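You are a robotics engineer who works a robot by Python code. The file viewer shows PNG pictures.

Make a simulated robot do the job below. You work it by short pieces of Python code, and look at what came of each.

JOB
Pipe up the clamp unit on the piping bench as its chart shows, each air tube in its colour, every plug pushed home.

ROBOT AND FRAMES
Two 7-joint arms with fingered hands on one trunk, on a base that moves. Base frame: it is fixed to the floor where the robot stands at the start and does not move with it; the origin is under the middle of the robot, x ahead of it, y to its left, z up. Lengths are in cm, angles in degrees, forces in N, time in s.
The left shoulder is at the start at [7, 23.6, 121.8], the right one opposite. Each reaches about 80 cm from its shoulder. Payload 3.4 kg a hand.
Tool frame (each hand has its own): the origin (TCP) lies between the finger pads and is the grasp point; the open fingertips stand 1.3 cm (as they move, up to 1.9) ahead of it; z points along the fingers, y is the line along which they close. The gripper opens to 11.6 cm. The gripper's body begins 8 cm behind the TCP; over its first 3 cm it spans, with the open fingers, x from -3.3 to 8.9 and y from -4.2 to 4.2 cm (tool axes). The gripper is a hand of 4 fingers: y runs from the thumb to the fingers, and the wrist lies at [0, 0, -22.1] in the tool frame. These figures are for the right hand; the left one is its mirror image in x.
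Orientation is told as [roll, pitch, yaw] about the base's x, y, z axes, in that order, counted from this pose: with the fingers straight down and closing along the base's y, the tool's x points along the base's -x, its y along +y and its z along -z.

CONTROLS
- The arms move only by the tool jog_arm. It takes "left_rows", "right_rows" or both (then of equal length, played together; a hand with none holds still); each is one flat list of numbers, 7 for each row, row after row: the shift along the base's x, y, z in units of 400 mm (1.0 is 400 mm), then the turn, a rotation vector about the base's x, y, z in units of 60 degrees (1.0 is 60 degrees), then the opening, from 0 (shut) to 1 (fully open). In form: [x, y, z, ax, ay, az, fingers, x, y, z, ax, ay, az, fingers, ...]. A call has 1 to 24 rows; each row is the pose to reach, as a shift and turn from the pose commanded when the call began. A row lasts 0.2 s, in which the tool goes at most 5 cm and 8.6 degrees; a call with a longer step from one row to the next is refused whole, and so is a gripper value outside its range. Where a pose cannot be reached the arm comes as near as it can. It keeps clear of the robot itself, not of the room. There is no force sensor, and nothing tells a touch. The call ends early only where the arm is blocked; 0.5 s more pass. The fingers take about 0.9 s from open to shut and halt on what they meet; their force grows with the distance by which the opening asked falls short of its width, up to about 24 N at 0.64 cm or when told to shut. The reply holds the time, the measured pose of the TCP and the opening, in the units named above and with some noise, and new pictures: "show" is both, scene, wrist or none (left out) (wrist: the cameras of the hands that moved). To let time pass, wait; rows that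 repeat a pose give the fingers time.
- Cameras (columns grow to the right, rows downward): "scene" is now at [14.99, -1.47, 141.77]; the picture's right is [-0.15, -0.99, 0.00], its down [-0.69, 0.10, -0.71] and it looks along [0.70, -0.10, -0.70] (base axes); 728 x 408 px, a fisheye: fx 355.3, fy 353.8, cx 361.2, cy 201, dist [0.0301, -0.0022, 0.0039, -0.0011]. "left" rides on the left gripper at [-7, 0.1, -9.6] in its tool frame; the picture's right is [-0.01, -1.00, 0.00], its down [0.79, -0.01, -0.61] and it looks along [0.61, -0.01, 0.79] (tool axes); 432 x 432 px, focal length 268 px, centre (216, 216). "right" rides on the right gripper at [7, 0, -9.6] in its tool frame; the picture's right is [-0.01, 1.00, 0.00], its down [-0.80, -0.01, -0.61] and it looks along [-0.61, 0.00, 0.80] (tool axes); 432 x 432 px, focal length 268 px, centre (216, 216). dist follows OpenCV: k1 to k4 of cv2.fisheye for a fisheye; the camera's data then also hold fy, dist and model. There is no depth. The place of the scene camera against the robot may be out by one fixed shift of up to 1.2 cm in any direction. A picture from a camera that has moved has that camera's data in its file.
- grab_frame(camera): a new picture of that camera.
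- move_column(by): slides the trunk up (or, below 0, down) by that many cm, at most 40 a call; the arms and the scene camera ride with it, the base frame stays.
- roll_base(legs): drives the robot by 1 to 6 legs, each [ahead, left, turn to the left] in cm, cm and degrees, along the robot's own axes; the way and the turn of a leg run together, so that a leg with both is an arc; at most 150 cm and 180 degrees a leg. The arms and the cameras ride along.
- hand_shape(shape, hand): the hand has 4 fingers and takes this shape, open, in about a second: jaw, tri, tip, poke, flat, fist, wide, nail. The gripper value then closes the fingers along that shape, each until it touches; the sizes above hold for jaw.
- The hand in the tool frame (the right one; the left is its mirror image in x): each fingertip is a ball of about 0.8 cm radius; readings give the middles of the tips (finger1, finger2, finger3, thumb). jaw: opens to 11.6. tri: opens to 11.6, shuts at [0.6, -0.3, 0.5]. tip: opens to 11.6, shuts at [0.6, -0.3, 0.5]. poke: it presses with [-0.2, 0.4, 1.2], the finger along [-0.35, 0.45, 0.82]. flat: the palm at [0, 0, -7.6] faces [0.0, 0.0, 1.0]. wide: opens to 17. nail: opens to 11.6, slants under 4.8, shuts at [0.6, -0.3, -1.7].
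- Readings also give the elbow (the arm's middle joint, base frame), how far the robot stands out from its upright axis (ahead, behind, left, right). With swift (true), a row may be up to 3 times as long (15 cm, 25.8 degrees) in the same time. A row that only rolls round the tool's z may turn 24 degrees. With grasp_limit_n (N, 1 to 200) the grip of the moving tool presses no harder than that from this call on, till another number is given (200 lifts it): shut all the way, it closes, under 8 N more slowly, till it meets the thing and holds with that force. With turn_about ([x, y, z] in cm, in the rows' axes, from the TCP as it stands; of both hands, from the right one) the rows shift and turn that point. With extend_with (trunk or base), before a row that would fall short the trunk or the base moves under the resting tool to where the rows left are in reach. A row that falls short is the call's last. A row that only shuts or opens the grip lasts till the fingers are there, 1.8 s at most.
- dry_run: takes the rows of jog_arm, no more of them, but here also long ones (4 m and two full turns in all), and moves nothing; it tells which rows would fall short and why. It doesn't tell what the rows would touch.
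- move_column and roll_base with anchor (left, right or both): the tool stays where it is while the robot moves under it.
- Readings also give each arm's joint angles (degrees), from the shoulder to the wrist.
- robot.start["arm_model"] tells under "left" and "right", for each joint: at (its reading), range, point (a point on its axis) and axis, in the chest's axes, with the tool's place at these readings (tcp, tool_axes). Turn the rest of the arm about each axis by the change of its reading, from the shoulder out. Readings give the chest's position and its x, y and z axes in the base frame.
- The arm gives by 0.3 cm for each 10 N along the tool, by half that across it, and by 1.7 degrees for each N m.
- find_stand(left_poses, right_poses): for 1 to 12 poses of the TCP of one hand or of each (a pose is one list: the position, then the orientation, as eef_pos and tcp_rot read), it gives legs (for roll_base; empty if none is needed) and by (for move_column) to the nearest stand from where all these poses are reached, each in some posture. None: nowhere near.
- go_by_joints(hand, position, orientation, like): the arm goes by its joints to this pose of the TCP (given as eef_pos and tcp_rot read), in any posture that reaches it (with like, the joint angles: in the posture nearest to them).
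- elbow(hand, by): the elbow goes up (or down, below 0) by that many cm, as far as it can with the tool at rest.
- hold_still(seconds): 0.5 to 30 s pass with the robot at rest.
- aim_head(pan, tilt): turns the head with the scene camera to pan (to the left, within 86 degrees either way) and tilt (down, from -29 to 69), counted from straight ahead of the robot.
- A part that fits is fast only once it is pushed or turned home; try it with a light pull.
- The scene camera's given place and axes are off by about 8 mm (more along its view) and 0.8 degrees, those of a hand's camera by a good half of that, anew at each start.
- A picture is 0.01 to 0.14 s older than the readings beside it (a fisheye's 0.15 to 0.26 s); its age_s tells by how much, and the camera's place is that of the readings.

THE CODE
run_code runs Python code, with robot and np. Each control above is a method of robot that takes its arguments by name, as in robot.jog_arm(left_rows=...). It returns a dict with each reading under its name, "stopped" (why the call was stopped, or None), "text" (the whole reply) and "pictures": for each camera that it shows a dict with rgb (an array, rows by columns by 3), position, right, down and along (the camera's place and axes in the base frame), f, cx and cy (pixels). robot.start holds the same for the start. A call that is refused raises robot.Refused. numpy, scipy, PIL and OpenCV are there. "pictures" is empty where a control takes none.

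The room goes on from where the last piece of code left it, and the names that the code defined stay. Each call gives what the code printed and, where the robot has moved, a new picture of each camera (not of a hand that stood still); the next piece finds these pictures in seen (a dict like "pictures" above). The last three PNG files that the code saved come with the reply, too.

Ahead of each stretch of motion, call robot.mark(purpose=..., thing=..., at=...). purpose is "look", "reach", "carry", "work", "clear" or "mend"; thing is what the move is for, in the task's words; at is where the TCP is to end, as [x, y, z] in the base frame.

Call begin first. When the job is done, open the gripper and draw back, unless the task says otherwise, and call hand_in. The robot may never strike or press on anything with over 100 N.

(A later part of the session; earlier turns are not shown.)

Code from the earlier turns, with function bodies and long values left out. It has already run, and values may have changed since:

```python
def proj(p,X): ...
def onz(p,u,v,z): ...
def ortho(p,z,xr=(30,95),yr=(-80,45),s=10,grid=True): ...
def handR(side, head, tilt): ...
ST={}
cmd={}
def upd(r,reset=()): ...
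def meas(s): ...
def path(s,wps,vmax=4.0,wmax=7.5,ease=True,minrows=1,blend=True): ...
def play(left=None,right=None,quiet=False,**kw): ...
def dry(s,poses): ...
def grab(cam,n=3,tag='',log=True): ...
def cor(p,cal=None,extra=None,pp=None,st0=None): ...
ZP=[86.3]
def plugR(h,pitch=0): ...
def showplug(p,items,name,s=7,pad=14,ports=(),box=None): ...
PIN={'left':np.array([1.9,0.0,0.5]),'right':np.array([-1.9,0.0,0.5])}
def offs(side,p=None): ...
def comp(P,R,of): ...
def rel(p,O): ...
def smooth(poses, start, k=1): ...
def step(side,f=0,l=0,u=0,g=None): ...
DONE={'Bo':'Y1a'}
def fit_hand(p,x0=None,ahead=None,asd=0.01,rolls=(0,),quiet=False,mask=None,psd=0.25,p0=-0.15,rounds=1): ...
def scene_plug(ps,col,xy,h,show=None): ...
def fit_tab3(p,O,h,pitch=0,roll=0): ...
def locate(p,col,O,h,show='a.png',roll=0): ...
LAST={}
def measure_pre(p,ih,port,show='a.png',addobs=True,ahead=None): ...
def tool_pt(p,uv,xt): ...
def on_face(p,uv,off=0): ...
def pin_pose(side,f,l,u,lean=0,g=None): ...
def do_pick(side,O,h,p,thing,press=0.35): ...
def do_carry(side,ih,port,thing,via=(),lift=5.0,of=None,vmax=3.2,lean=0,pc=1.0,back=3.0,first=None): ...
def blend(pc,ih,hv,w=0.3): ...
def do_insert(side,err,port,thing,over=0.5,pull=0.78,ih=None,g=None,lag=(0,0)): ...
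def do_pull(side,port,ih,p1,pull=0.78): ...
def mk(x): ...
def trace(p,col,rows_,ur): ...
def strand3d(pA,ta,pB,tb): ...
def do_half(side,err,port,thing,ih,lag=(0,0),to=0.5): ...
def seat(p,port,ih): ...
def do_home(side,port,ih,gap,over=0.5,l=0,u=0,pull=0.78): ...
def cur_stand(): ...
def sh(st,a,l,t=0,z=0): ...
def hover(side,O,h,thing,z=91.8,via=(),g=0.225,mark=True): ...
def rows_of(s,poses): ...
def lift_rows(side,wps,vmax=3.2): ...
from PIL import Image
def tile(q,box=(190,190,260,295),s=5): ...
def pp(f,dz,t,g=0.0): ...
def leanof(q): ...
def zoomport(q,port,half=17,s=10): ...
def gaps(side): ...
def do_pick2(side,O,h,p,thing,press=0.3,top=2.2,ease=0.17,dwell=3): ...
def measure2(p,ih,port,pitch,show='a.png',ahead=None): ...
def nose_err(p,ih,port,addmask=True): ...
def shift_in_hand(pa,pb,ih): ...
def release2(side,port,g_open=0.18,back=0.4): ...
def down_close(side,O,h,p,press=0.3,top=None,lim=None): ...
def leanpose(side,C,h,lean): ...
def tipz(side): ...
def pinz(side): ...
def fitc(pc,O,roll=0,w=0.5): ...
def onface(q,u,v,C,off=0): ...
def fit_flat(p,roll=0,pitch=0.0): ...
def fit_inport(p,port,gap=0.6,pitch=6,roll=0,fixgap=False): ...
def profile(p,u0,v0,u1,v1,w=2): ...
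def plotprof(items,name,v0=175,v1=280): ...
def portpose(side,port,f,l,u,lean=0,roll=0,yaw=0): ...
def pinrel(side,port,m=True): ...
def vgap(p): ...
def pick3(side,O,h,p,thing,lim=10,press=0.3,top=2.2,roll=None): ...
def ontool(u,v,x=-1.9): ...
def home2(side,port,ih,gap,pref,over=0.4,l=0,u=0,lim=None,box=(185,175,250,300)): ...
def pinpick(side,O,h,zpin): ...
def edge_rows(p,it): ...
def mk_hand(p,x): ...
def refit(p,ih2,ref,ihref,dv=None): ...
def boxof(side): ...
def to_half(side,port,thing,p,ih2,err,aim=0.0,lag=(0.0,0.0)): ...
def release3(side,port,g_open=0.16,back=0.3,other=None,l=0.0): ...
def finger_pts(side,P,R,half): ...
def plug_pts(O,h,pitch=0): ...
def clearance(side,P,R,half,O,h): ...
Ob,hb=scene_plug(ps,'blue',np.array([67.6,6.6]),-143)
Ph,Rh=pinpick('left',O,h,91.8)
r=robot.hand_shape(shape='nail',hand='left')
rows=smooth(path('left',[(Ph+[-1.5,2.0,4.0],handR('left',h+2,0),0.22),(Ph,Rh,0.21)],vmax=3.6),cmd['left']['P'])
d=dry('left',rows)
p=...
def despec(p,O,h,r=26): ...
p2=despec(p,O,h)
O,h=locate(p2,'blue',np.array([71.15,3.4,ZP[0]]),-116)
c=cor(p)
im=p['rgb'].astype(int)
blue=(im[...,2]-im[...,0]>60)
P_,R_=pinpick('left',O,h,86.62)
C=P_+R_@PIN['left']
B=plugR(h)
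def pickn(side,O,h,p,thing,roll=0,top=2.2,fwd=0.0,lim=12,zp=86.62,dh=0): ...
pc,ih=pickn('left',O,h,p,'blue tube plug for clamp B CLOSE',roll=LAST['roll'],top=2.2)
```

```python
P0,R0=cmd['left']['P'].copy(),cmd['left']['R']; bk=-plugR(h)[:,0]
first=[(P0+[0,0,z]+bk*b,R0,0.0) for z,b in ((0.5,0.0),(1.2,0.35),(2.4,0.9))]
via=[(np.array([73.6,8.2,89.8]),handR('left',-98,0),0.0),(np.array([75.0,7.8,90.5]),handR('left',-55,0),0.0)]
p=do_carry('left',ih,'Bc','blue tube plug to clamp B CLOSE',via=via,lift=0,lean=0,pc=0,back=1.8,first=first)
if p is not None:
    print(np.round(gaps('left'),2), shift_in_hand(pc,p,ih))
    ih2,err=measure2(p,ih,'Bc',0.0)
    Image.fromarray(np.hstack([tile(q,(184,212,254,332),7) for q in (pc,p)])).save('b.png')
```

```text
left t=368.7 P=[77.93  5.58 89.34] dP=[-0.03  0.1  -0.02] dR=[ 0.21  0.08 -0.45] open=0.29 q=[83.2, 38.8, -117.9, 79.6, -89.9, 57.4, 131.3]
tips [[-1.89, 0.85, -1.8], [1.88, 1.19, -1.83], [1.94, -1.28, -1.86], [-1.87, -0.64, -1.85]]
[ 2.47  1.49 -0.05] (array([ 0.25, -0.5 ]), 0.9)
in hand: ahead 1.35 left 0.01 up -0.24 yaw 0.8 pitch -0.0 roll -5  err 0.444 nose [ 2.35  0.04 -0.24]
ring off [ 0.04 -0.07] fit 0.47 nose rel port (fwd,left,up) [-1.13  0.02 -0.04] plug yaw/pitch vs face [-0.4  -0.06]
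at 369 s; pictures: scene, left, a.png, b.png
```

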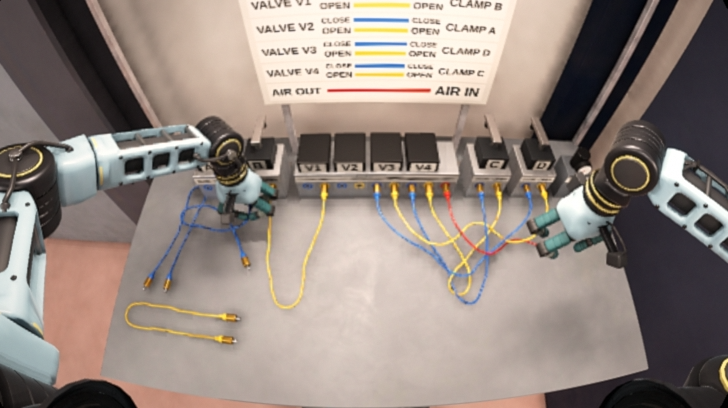

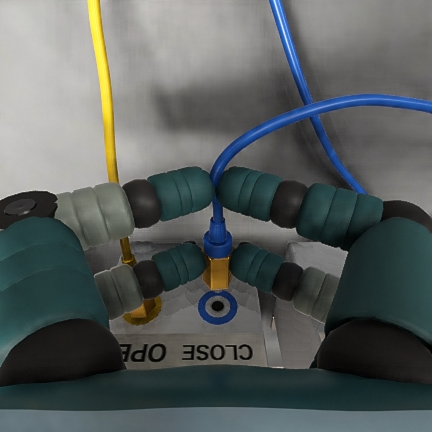

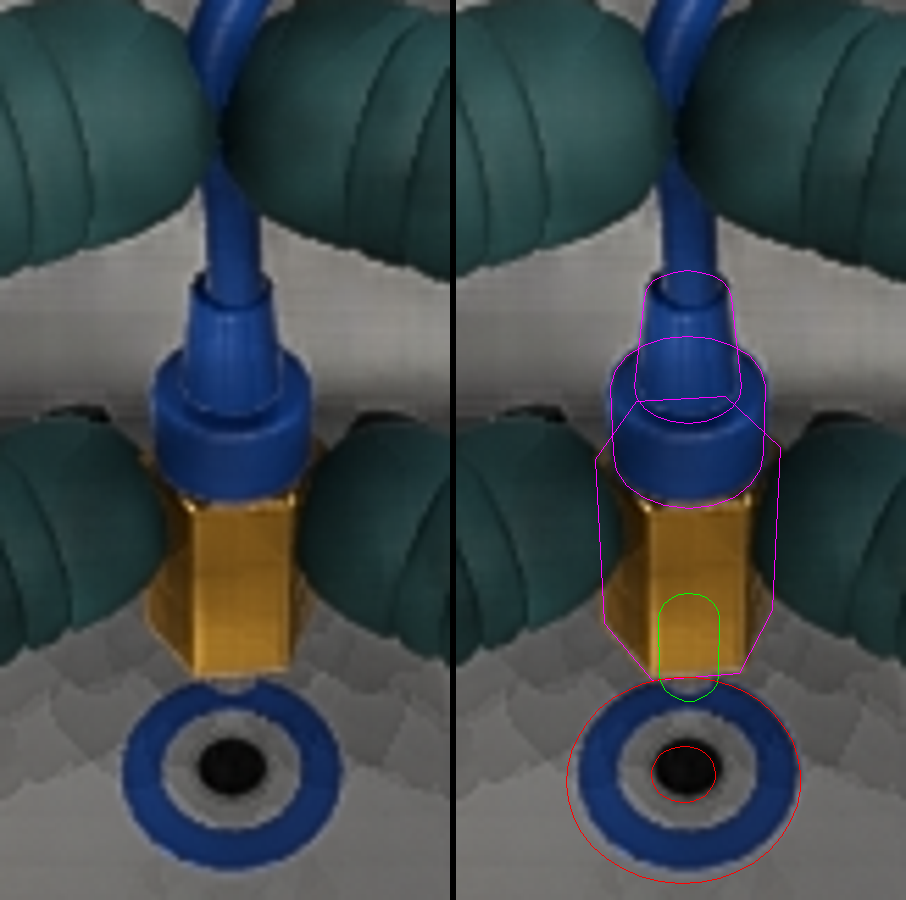

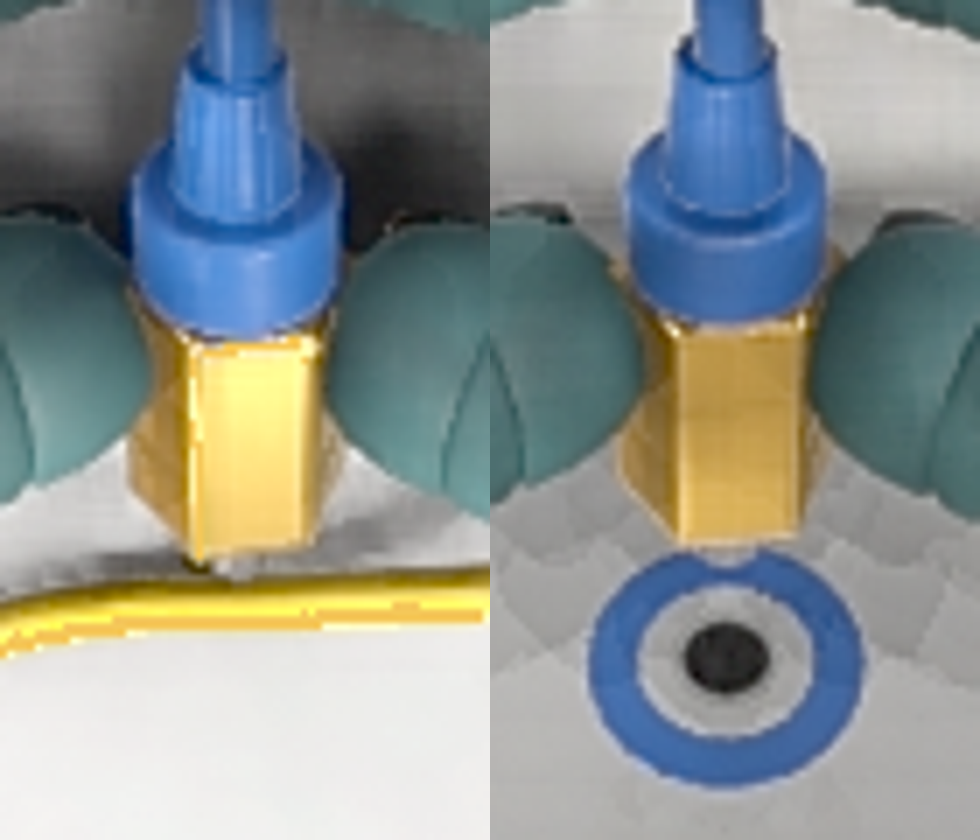

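```python
ih3=ih2; err=nose_err(p,ih3,'Bc'); print(err)
p1,g1,good=to_half('left','Bc','blue tube plug in clamp B CLOSE',p,ih3,err); print(good)
if good: ok=home2('left','Bc',ih3,g1,p1,over=0.45,box=boxof('left')); print(ok)
```

```text
[-1.13  0.02 -0.04]
left t=369.8 P=[78.8   5.35 89.45] dP=[ 0.01 -0.03  0.05] dR=[0.22 0.18 0.05] open=0.29 q=[82.7, 37.5, -117.2, 76.8, -88.8, 57.9, 130.1]
mouth [-0.33  0.06 -0.04] slip (array([0., 0.]), 0.99)
left t=370.7 P=[79.55  5.36 89.41] dP=[-0.24  0.12 -0.02] dR=[0.21 0.08 0.15] open=0.29 q=[82.1, 36.1, -116.6, 74.0, -87.8, 58.3, 128.5]
half: nose [0.35 0.03 0.02] slip px (array([ 0.25, -0.75]), 0.97) gap 0.62 [ 2.47  1.49 -0.05]
True
left t=371.7 P=[80.42  5.29 89.49] dP=[-0.43  0.14  0.06] dR=[ 0.09 -0.11  0.05] open=0.28 q=[81.3, 34.4, -115.8, 70.2, -86.6, 58.8, 126.2]
pushed: gap -0.03 pin [-1.18  0.01  0.31] slip (array([ 0.25, -4.  ]), 0.96) [ 2.52  1.49 -0.07]
left t=372.5 P=[80.36  5.21 89.36] dP=[ 0.37 -0.02 -0.07] dR=[ 0.08 -0.21  0.15] open=0.27 q=[81.9, 35.4, -116.1, 72.4, -87.5, 58.5, 127.8]
pulled: gap -0.02 pin [-1.23 -0.07  0.18] slip (array([0.  , 2.25]), 0.99) [ 2.52  1.49 -0.07]
True
at 373 s; pictures: scene, left, b.png, a.png
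```

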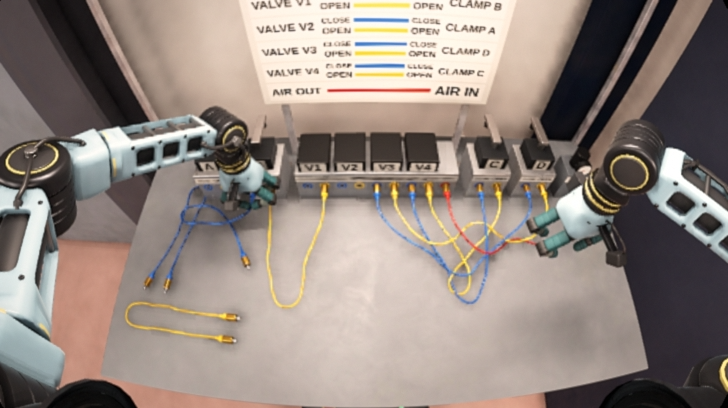

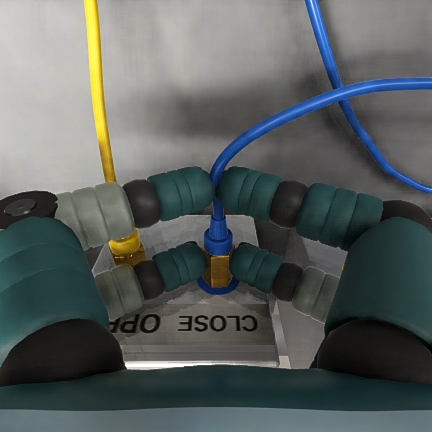

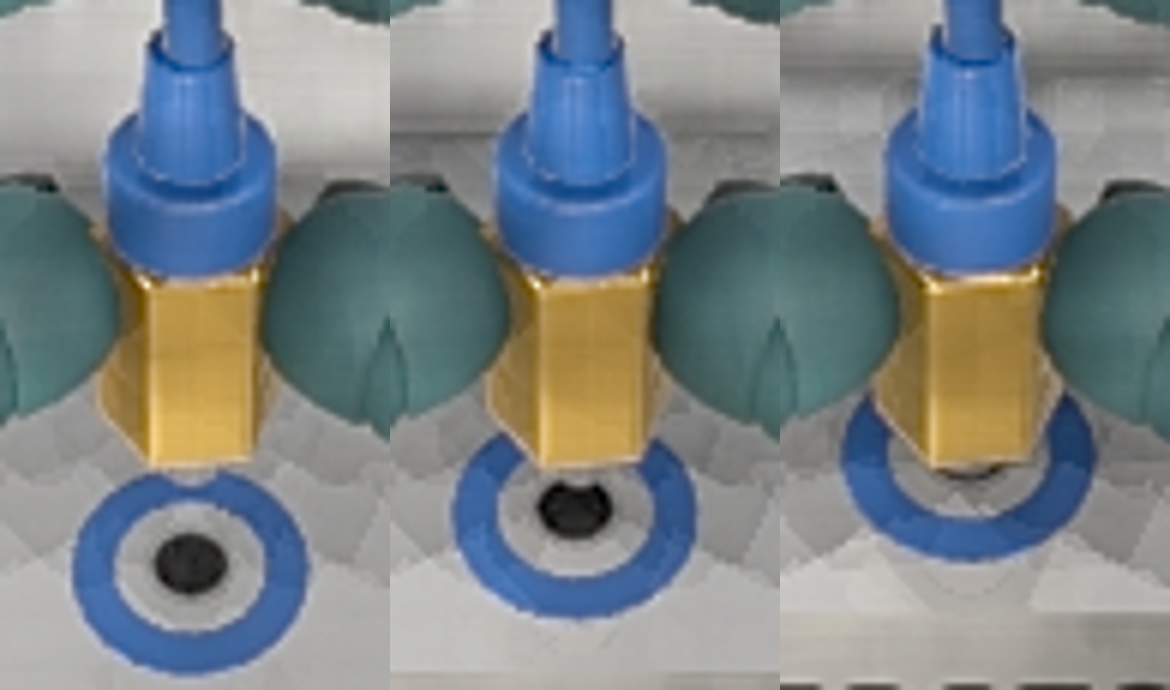

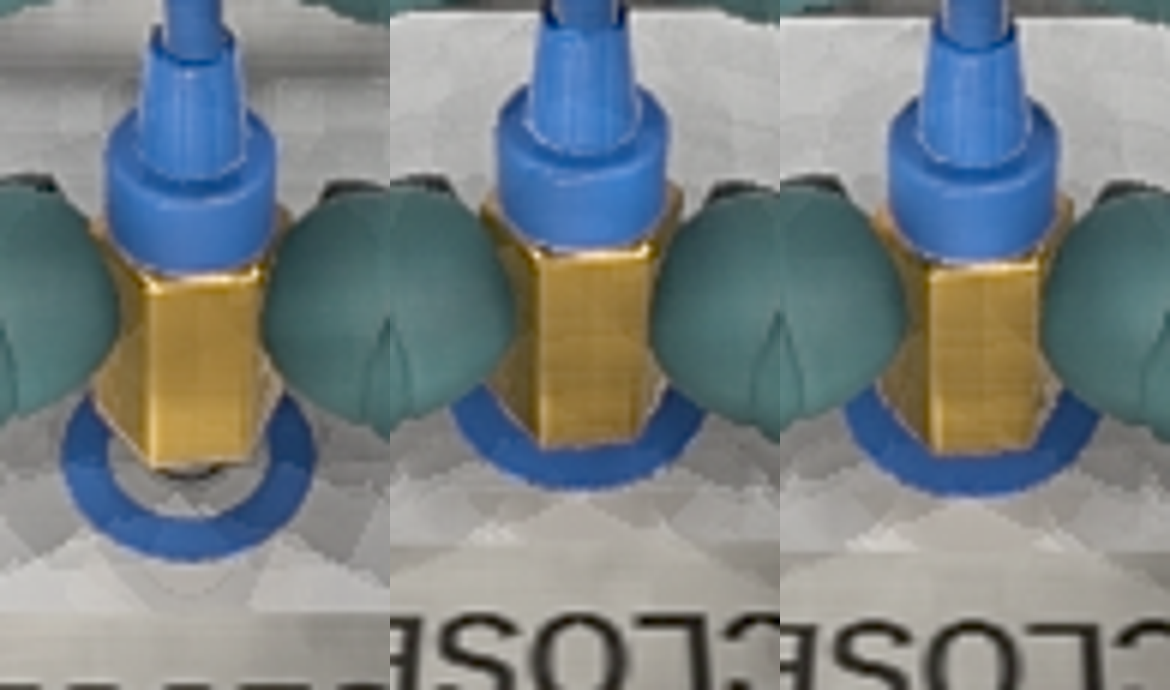

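```python
DONE['Bc']=True
ps=grab('scene',5,'B2b'); xy=onz(cor(ps),247.5,267,ZP[0]); O,h=scene_plug(ps,'blue',xy[:2],-155,show='b.png')
def release_to(side,port,Ph,Rh,thing,via=(),g_open=0.16,g_end=0.21,l=0.0,vmax=3.4):
    rows=[step(side,0.3,0,0,g_open),step(side,0.2,l*0.3,0.8,g_open),step(side,-0.4,l*0.7,2.2,g_open),step(side,-1.6,l,3.8,g_open)]
    sv=dict(cmd[side]); cmd[side]=dict(P=rows[-1][0],R=rows[-1][1],g=g_open)
    rest=smooth(path(side,list(via)+[(Ph,Rh,g_end)],vmax=vmax,wmax=8),rows[-1][0]); cmd[side]=sv
    allr=rows+rest; d=dry(side,allr if len(allr)<=24 else allr[::-1][::2][::-1])
    if not d.startswith('every row'): print(d); return False
    robot.mark(purpose="clear", thing="plug in "+port, at=[float(x) for x in rows[-1][0]])
    play(**{side:rows},quiet=True)
    robot.mark(purpose="reach", thing=thing, at=[float(x) for x in Ph])
    play(**{side:rest}); return True
Ph,Rh=pinpick('left',O,h,91.8); print(Ph)
ok=release_to('left','Bc',Ph,Rh,'blue tube plug for valve V1 CLOSE',via=[(np.array([74.5,6.8,94.3]),handR('left',-60,0),0.19),(Ph+[0.6,0,2.2],handR('left',h+25,0),0.21)],l=0.15)
if ok:
    p=grab('left',4,'B2b hover'); O,h=locate(despec(p,O,h),'blue',O,h)
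```

```text
scene plug [66.83  6.3  86.62] -152.2 0.28
[69.77  7.85 90.08]
left t=378.6 P=[70.01  7.83 90.05] dP=[ 0.24 -0.02 -0.03] dR=[0.04 0.14 0.16] open=2.39 q=[89.3, 52.1, -125.4, 103.0, -99.7, 55.3, -2.8]
plug [67.21  6.69 86.62] heading -156.0 pitch -5.0 roll -20 err 0.422 rel [ 1.16 -0.15 -5.11] [np.float64(-5.0), np.float64(-18.0)]
at 379 s; pictures: scene, left, b.png, a.png
```

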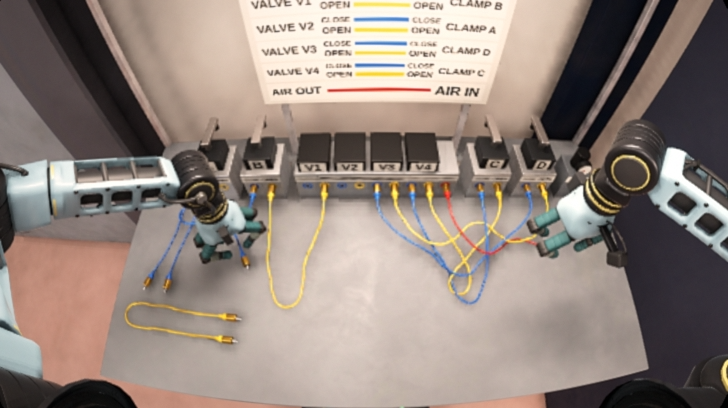

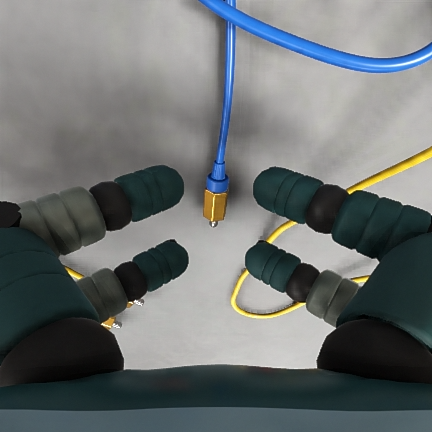

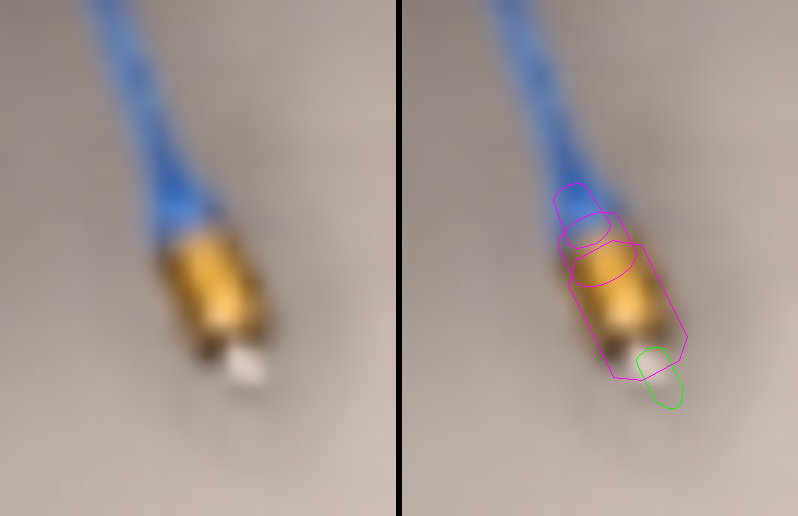

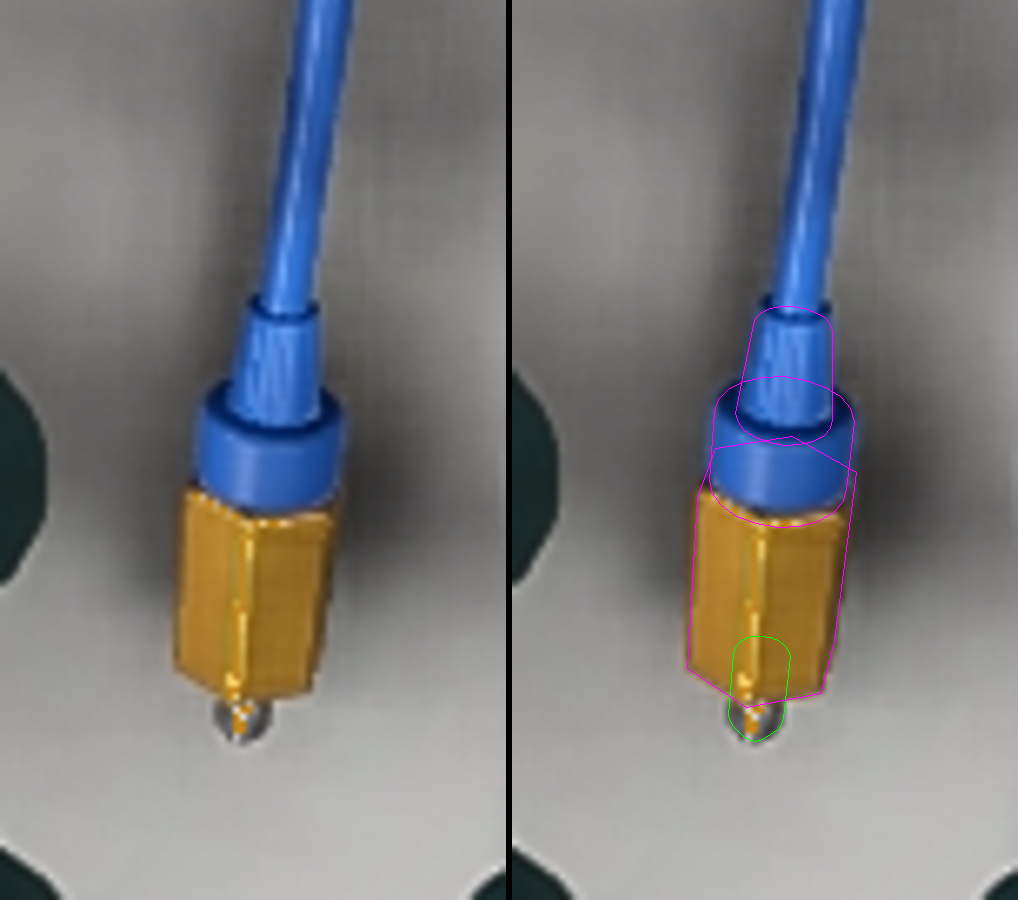

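```python
O=O-plugR(h)[:,0]*0.05; cmd['left']['g']=0.21
pc,ih=pickn('left',O,h-0.5,p,'blue tube plug for valve V1 CLOSE',roll=LAST['roll'],top=2.2)
```

```text
left t=380.8 P=[70.12  7.83 85.16] dP=[ 0.05 -0.07  0.22] dR=[-0.14  0.04  0.12] open=0.61 q=[82.2, 47.4, -125.8, 95.3, -101.8, 49.3, -7.2]
5N: pin z 86.88 [2.62 1.86 0.05]
left t=381.6 P=[70.21  7.78 85.04] dP=[ 0.14 -0.12  0.2 ] dR=[-0.07 -0.37  0.12] open=0.38 q=[82.1, 47.3, -125.9, 95.3, -102.2, 49.1, -6.8]
pin z 86.74 [[-1.95, 0.84, -1.82], [1.93, 1.32, -1.86], [1.9, -1.2, -1.73], [-1.94, -0.73, -1.84]] [2.52 1.57 0.06]
flat: ahead 1.44 left -0.05 up -0.17 yaw -0.2 pitch 0.4 roll -21 err 0.438
hover-based [ 1.34 -0.13 -0.16]
in hand: ahead 1.40 left -0.05 up -0.13 yaw -0.2 pitch 0.4 roll -21  err 0.438 nose [ 2.4  -0.06 -0.12]
at 382 s; pictures: scene, left, a.png
```

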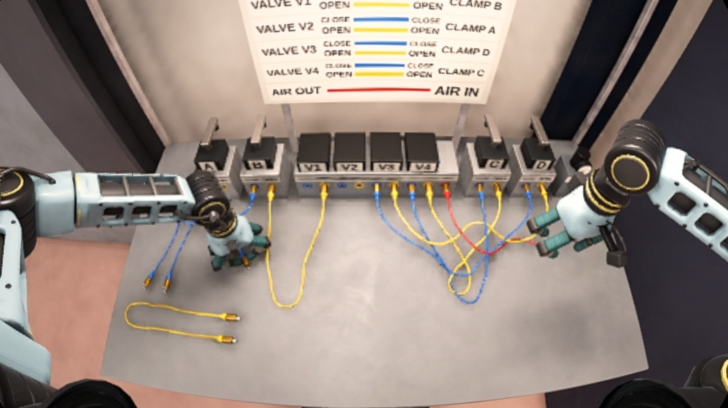

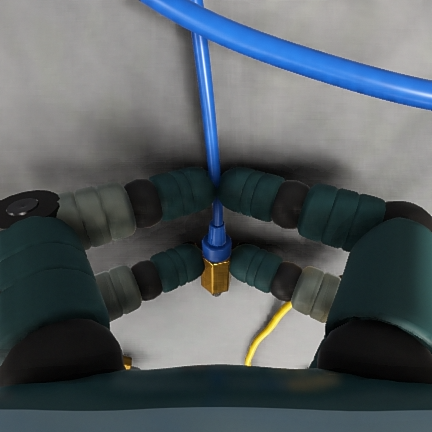

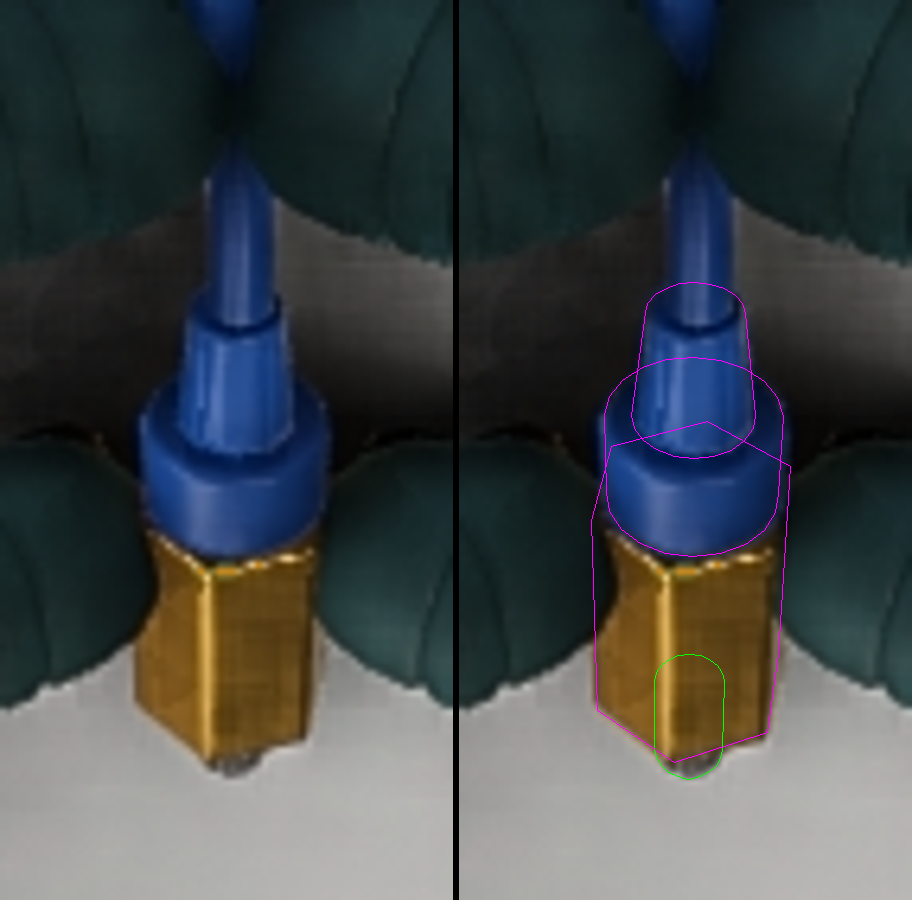

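```python
P0,R0=cmd['left']['P'].copy(),cmd['left']['R']
first=[(P0+[0,0,z],R0,0.0) for z in (0.5,1.3,2.6)]
via=[(np.array([68.5,4.5,90.0]),handR('left',-128,0),0.0),(np.array([68.8,-1.5,91.2]),handR('left',-75,0),0.0),(np.array([72.0,-5.2,90.8]),handR('left',-25,0),0.0)]
p=do_carry('left',ih,'V1c','blue tube plug to valve V1 CLOSE',via=via,lift=0,lean=0,pc=0,back=2.0,first=first)
if p is not None:
    print(np.round(gaps('left'),2), shift_in_hand(pc,p,ih))
    ih2,err=measure2(p,ih,'V1c',0.0)
    Image.fromarray(np.hstack([tile(q,(184,212,254,332),7) for q in (pc,p)])).save('b.png')
```

```text
left t=388.5 P=[76.97 -6.   89.28] dP=[ 0.07  0.03 -0.03] dR=[ 0.2  -0.02 -0.15] open=0.3 q=[75.5, 24.8, -106.8, 74.7, -97.8, 64.7, 143.8]
tips [[-1.86, 0.92, -1.75], [1.87, 1.28, -1.86], [1.9, -1.2, -1.73], [-1.8, -0.67, -1.69]]
[2.48 1.59 0.04] (array([ 0.25, -0.75]), 0.82)
in hand: ahead 1.41 left -0.04 up -0.18 yaw -0.0 pitch -0.0 roll -15  err 0.420 nose [ 2.41 -0.04 -0.18]
ring off [-0.08 -0.07] fit 0.45 nose rel port (fwd,left,up) [-1.26  0.14 -0.07] plug yaw/pitch vs face [-0.14 -0.11]
at 389 s; pictures: scene, left, a.png, b.png
```

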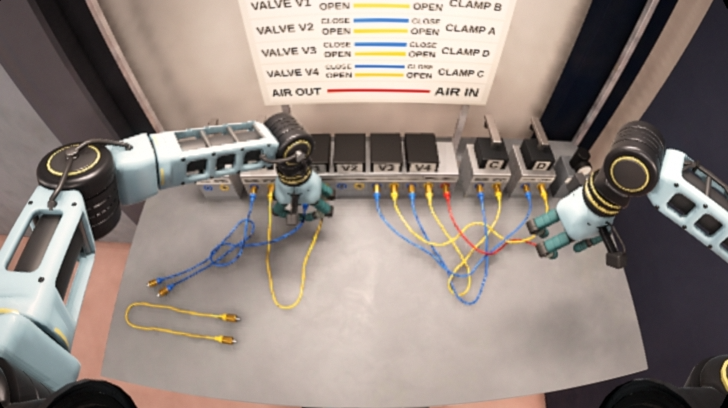

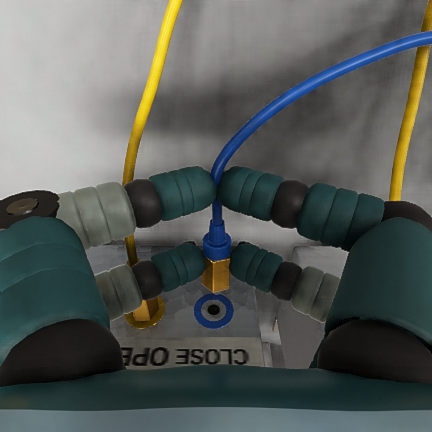

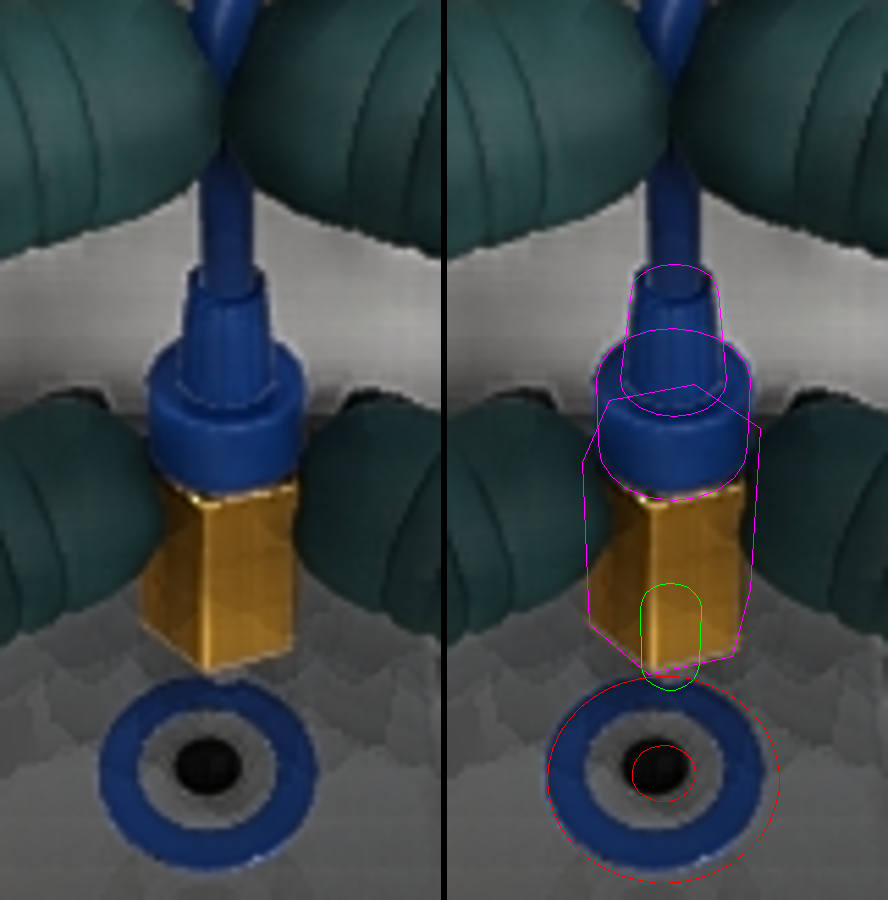

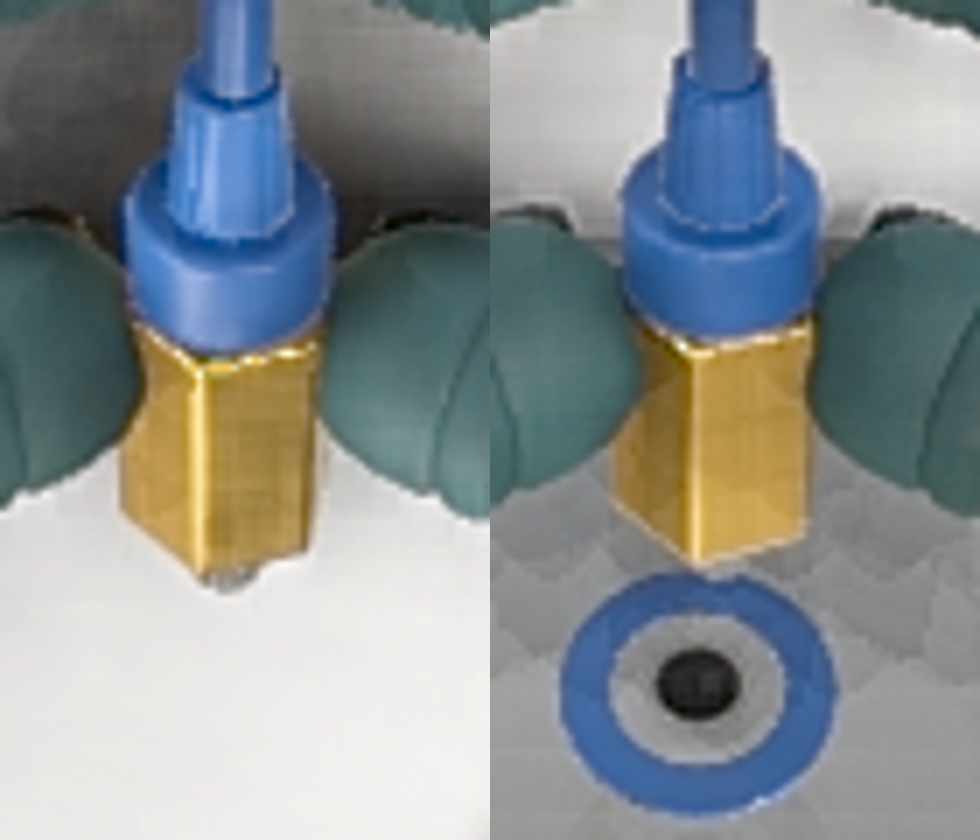

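```python
ih3=ih2; err=nose_err(p,ih3,'V1c'); print(err)
p1,g1,good=to_half('left','V1c','blue tube plug in valve V1 CLOSE',p,ih3,err); print(good)
if good: ok=home2('left','V1c',ih3,g1,p1,over=0.45,box=boxof('left')); print(ok)
```

```text
[-1.26  0.14 -0.07]
left t=389.4 P=[77.76 -6.21 89.37] dP=[-0.09  0.04 -0.01] dR=[ 0.09 -0.11 -0.25] open=0.3 q=[75.4, 23.3, -106.1, 71.6, -96.9, 65.1, 142.0]
mouth [-0.24 -0.06  0.06] slip (array([0., 0.]), 0.99)
left t=390.6 P=[78.54 -6.16 89.36] dP=[-0.23  0.11  0.02] dR=[-0.13 -0.29 -0.45] open=0.3 q=[74.9, 21.9, -105.6, 68.2, -96.1, 65.0, 139.7]
half: nose [ 0.42 -0.06  0.06] slip px (array([ 0.5 , -0.75]), 0.97) gap 0.57 [ 2.4   1.59 -0.05]
True
left t=391.7 P=[79.24 -6.18 89.4 ] dP=[-0.55  0.18  0.06] dR=[-0.14 -0.49 -0.35] open=0.3 q=[74.6, 20.7, -105.2, 65.4, -95.4, 65.2, 137.9]
pushed: gap 0.03 pin [-1.38  0.1   0.23] slip (array([ 0.25, -1.25]), 0.98) [ 2.4   1.59 -0.05]
left t=392.5 P=[79.03 -6.29 89.47] dP=[ 0.22 -0.01  0.13] dR=[-0.03 -0.3  -0.25] open=0.3 q=[75.1, 21.9, -105.4, 68.2, -96.1, 65.3, 139.8]
pulled: gap 0.01 pin [-1.57 -0.03  0.3 ] slip (array([0. , 2.5]), 0.99) [ 2.4   1.59 -0.05]
True
at 393 s; pictures: scene, left, b.png, a.png
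```

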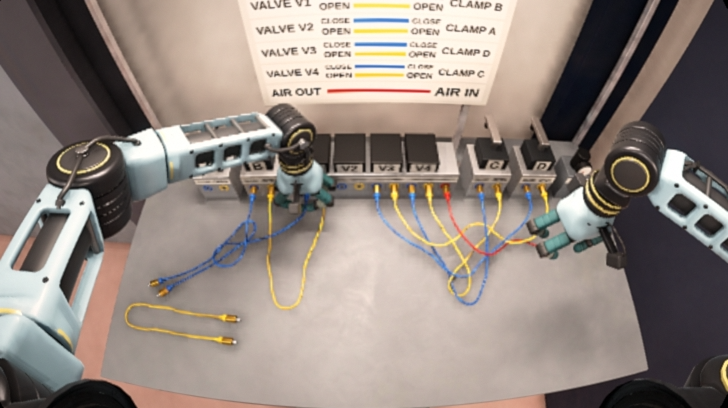

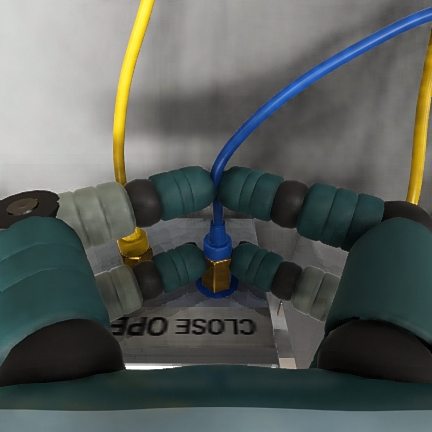

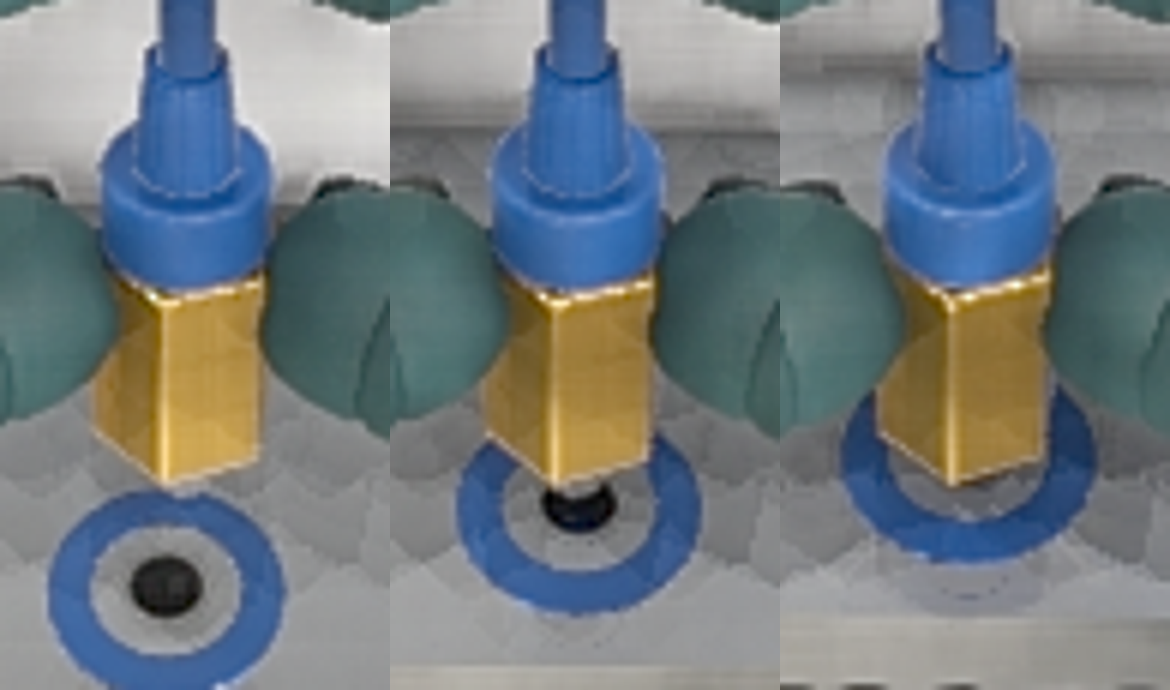

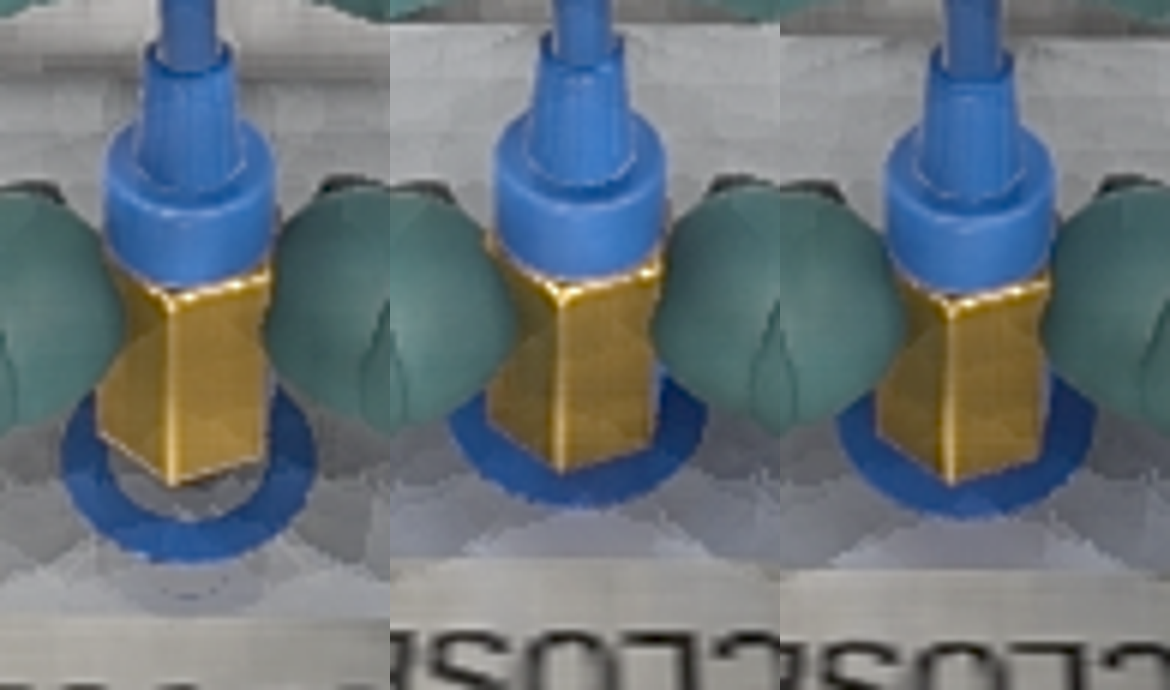

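```python
DONE['V1c']=True
ps=grab('scene',10,'B3 plan'); ortho(cor(ps),ZP[0]-0.3,(46,90),(-16,40),22).save('a.png')
Image.fromarray(ps['rgb']).crop((135,185,305,310)).resize((1360,1000),Image.LANCZOS).save('b.png')
```

```text
at 393 s; pictures: a.png, b.png
```

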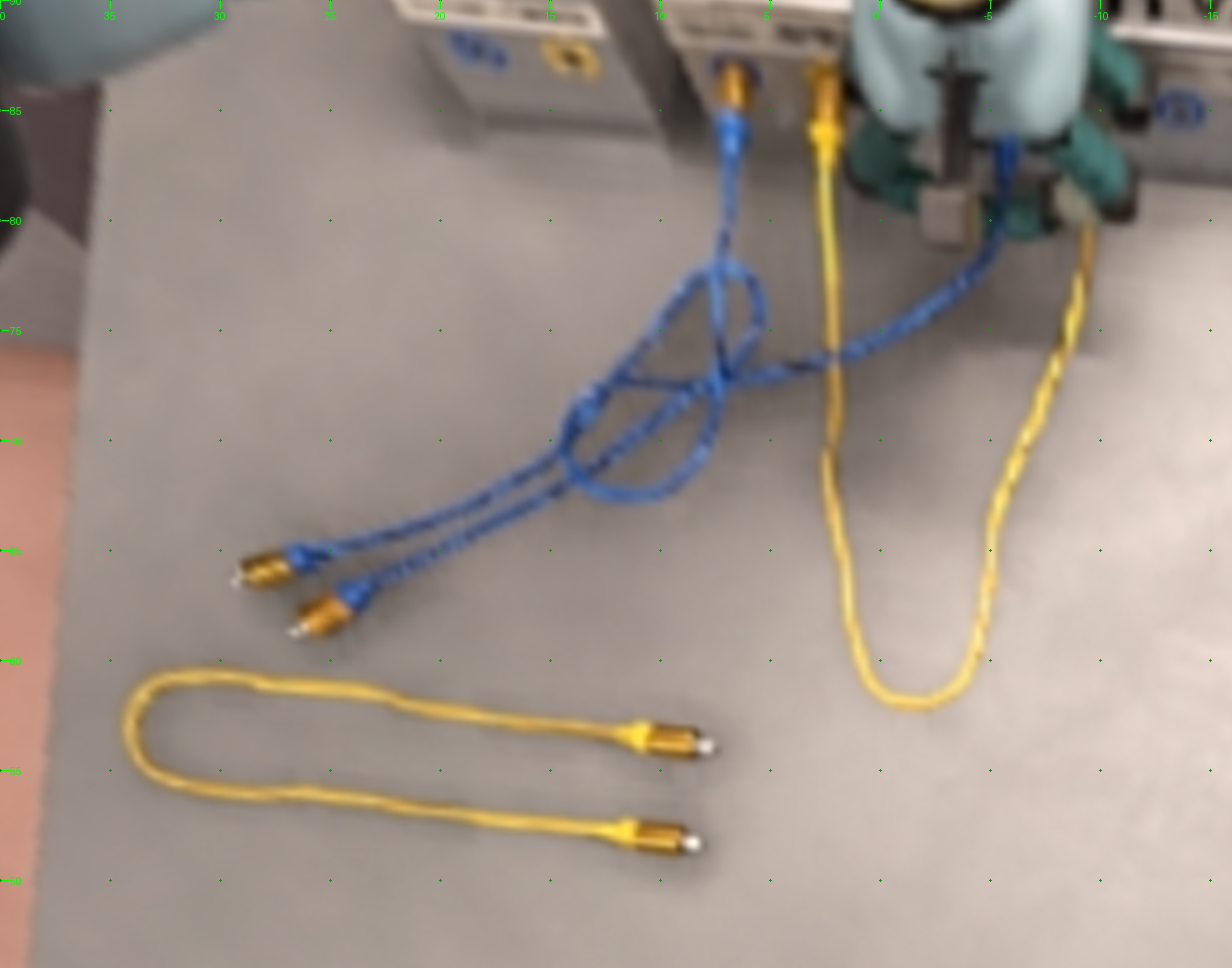

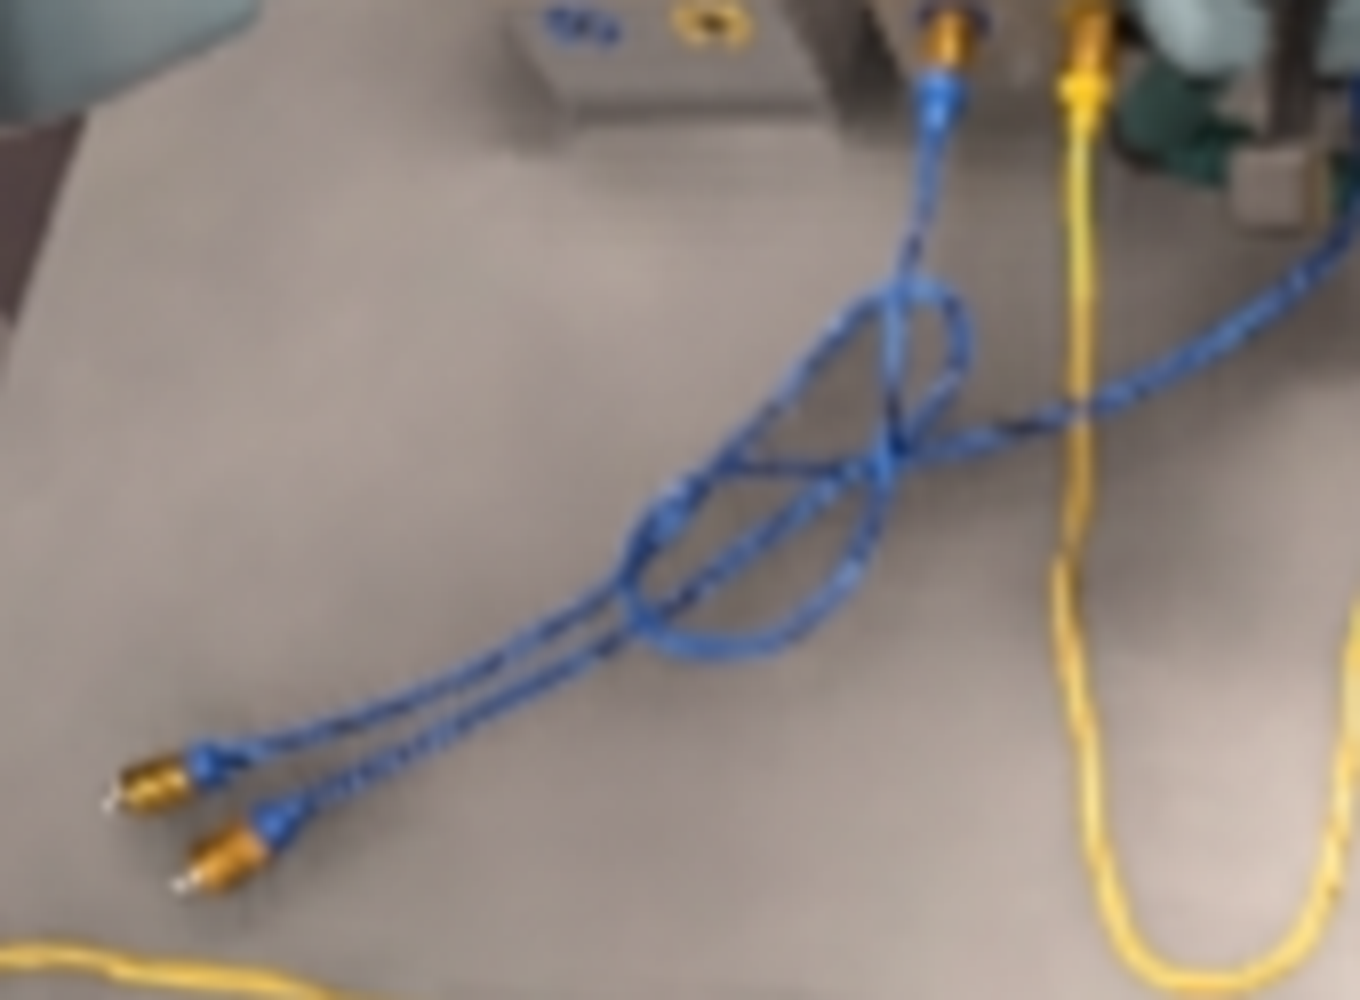

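```python
O,h=scene_plug(ps,'blue',np.array([61.6,26.1]),116); Ol,hl=scene_plug(ps,'blue',np.array([63.9,28.7]),106)
Ph,Rh=pinpick('left',O,h,91.8); print(Ph)
side='left'; g=0.15
rows=[step(side,0.3,0.05,0,g),step(side,0.2,0.15,0.8,g),step(side,-0.4,0.25,2.2,g),step(side,-1.6,0.5,4.0,g)]
sv=dict(cmd[side]); cmd[side]=dict(P=rows[-1][0],R=rows[-1][1],g=g)
rest=smooth(path(side,[(np.array([74.0,-0.5,96.3]),handR('left',-50,0),0.2),(np.array([69.5,9.5,96.5]),handR('left',-128,0),0.21)],vmax=3.4,wmax=8.2),rows[-1][0]); cmd[side]=sv
d=dry(side,rows+rest); print(len(rest),d)
if d.startswith('every row'):
    robot.mark(purpose="clear", thing="plug in V1 CLOSE", at=[float(x) for x in rows[-1][0]]); play(left=rows,quiet=True)
    robot.mark(purpose="reach", thing="blue tube plug for valve V2 CLOSE", at=[float(x) for x in Ph]); play(left=rest)
    pl=grab('left',4,'B3 crossings'); Image.fromarray(pl['rgb']).crop((0,0,432,300)).resize((1512,1050),Image.LANCZOS).save('a.png')
```

```text
scene plug [62.36 26.65 86.62] 74.8 0.33
scene plug [63.91 29.44 86.62] 91.2 0.27
[61.49 23.45 90.08]
17 every row is in reach
left fingertips at the last pose, as now bent (base frame): [[70.0, 11.6, 98.3], [67.4, 8.8, 98.4], [69.4, 7.3, 98.3], [71.2, 10.6, 98.2]]
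left t=398.2 P=[69.42  9.6  96.25] dP=[-0.08  0.1  -0.25] dR=[-0.08  0.06 -0.2 ] open=2.43 q=[90.6, 63.0, -114.5, 111.7, -99.1, 67.6, 17.4]
at 398 s; pictures: scene, left, a.png
```

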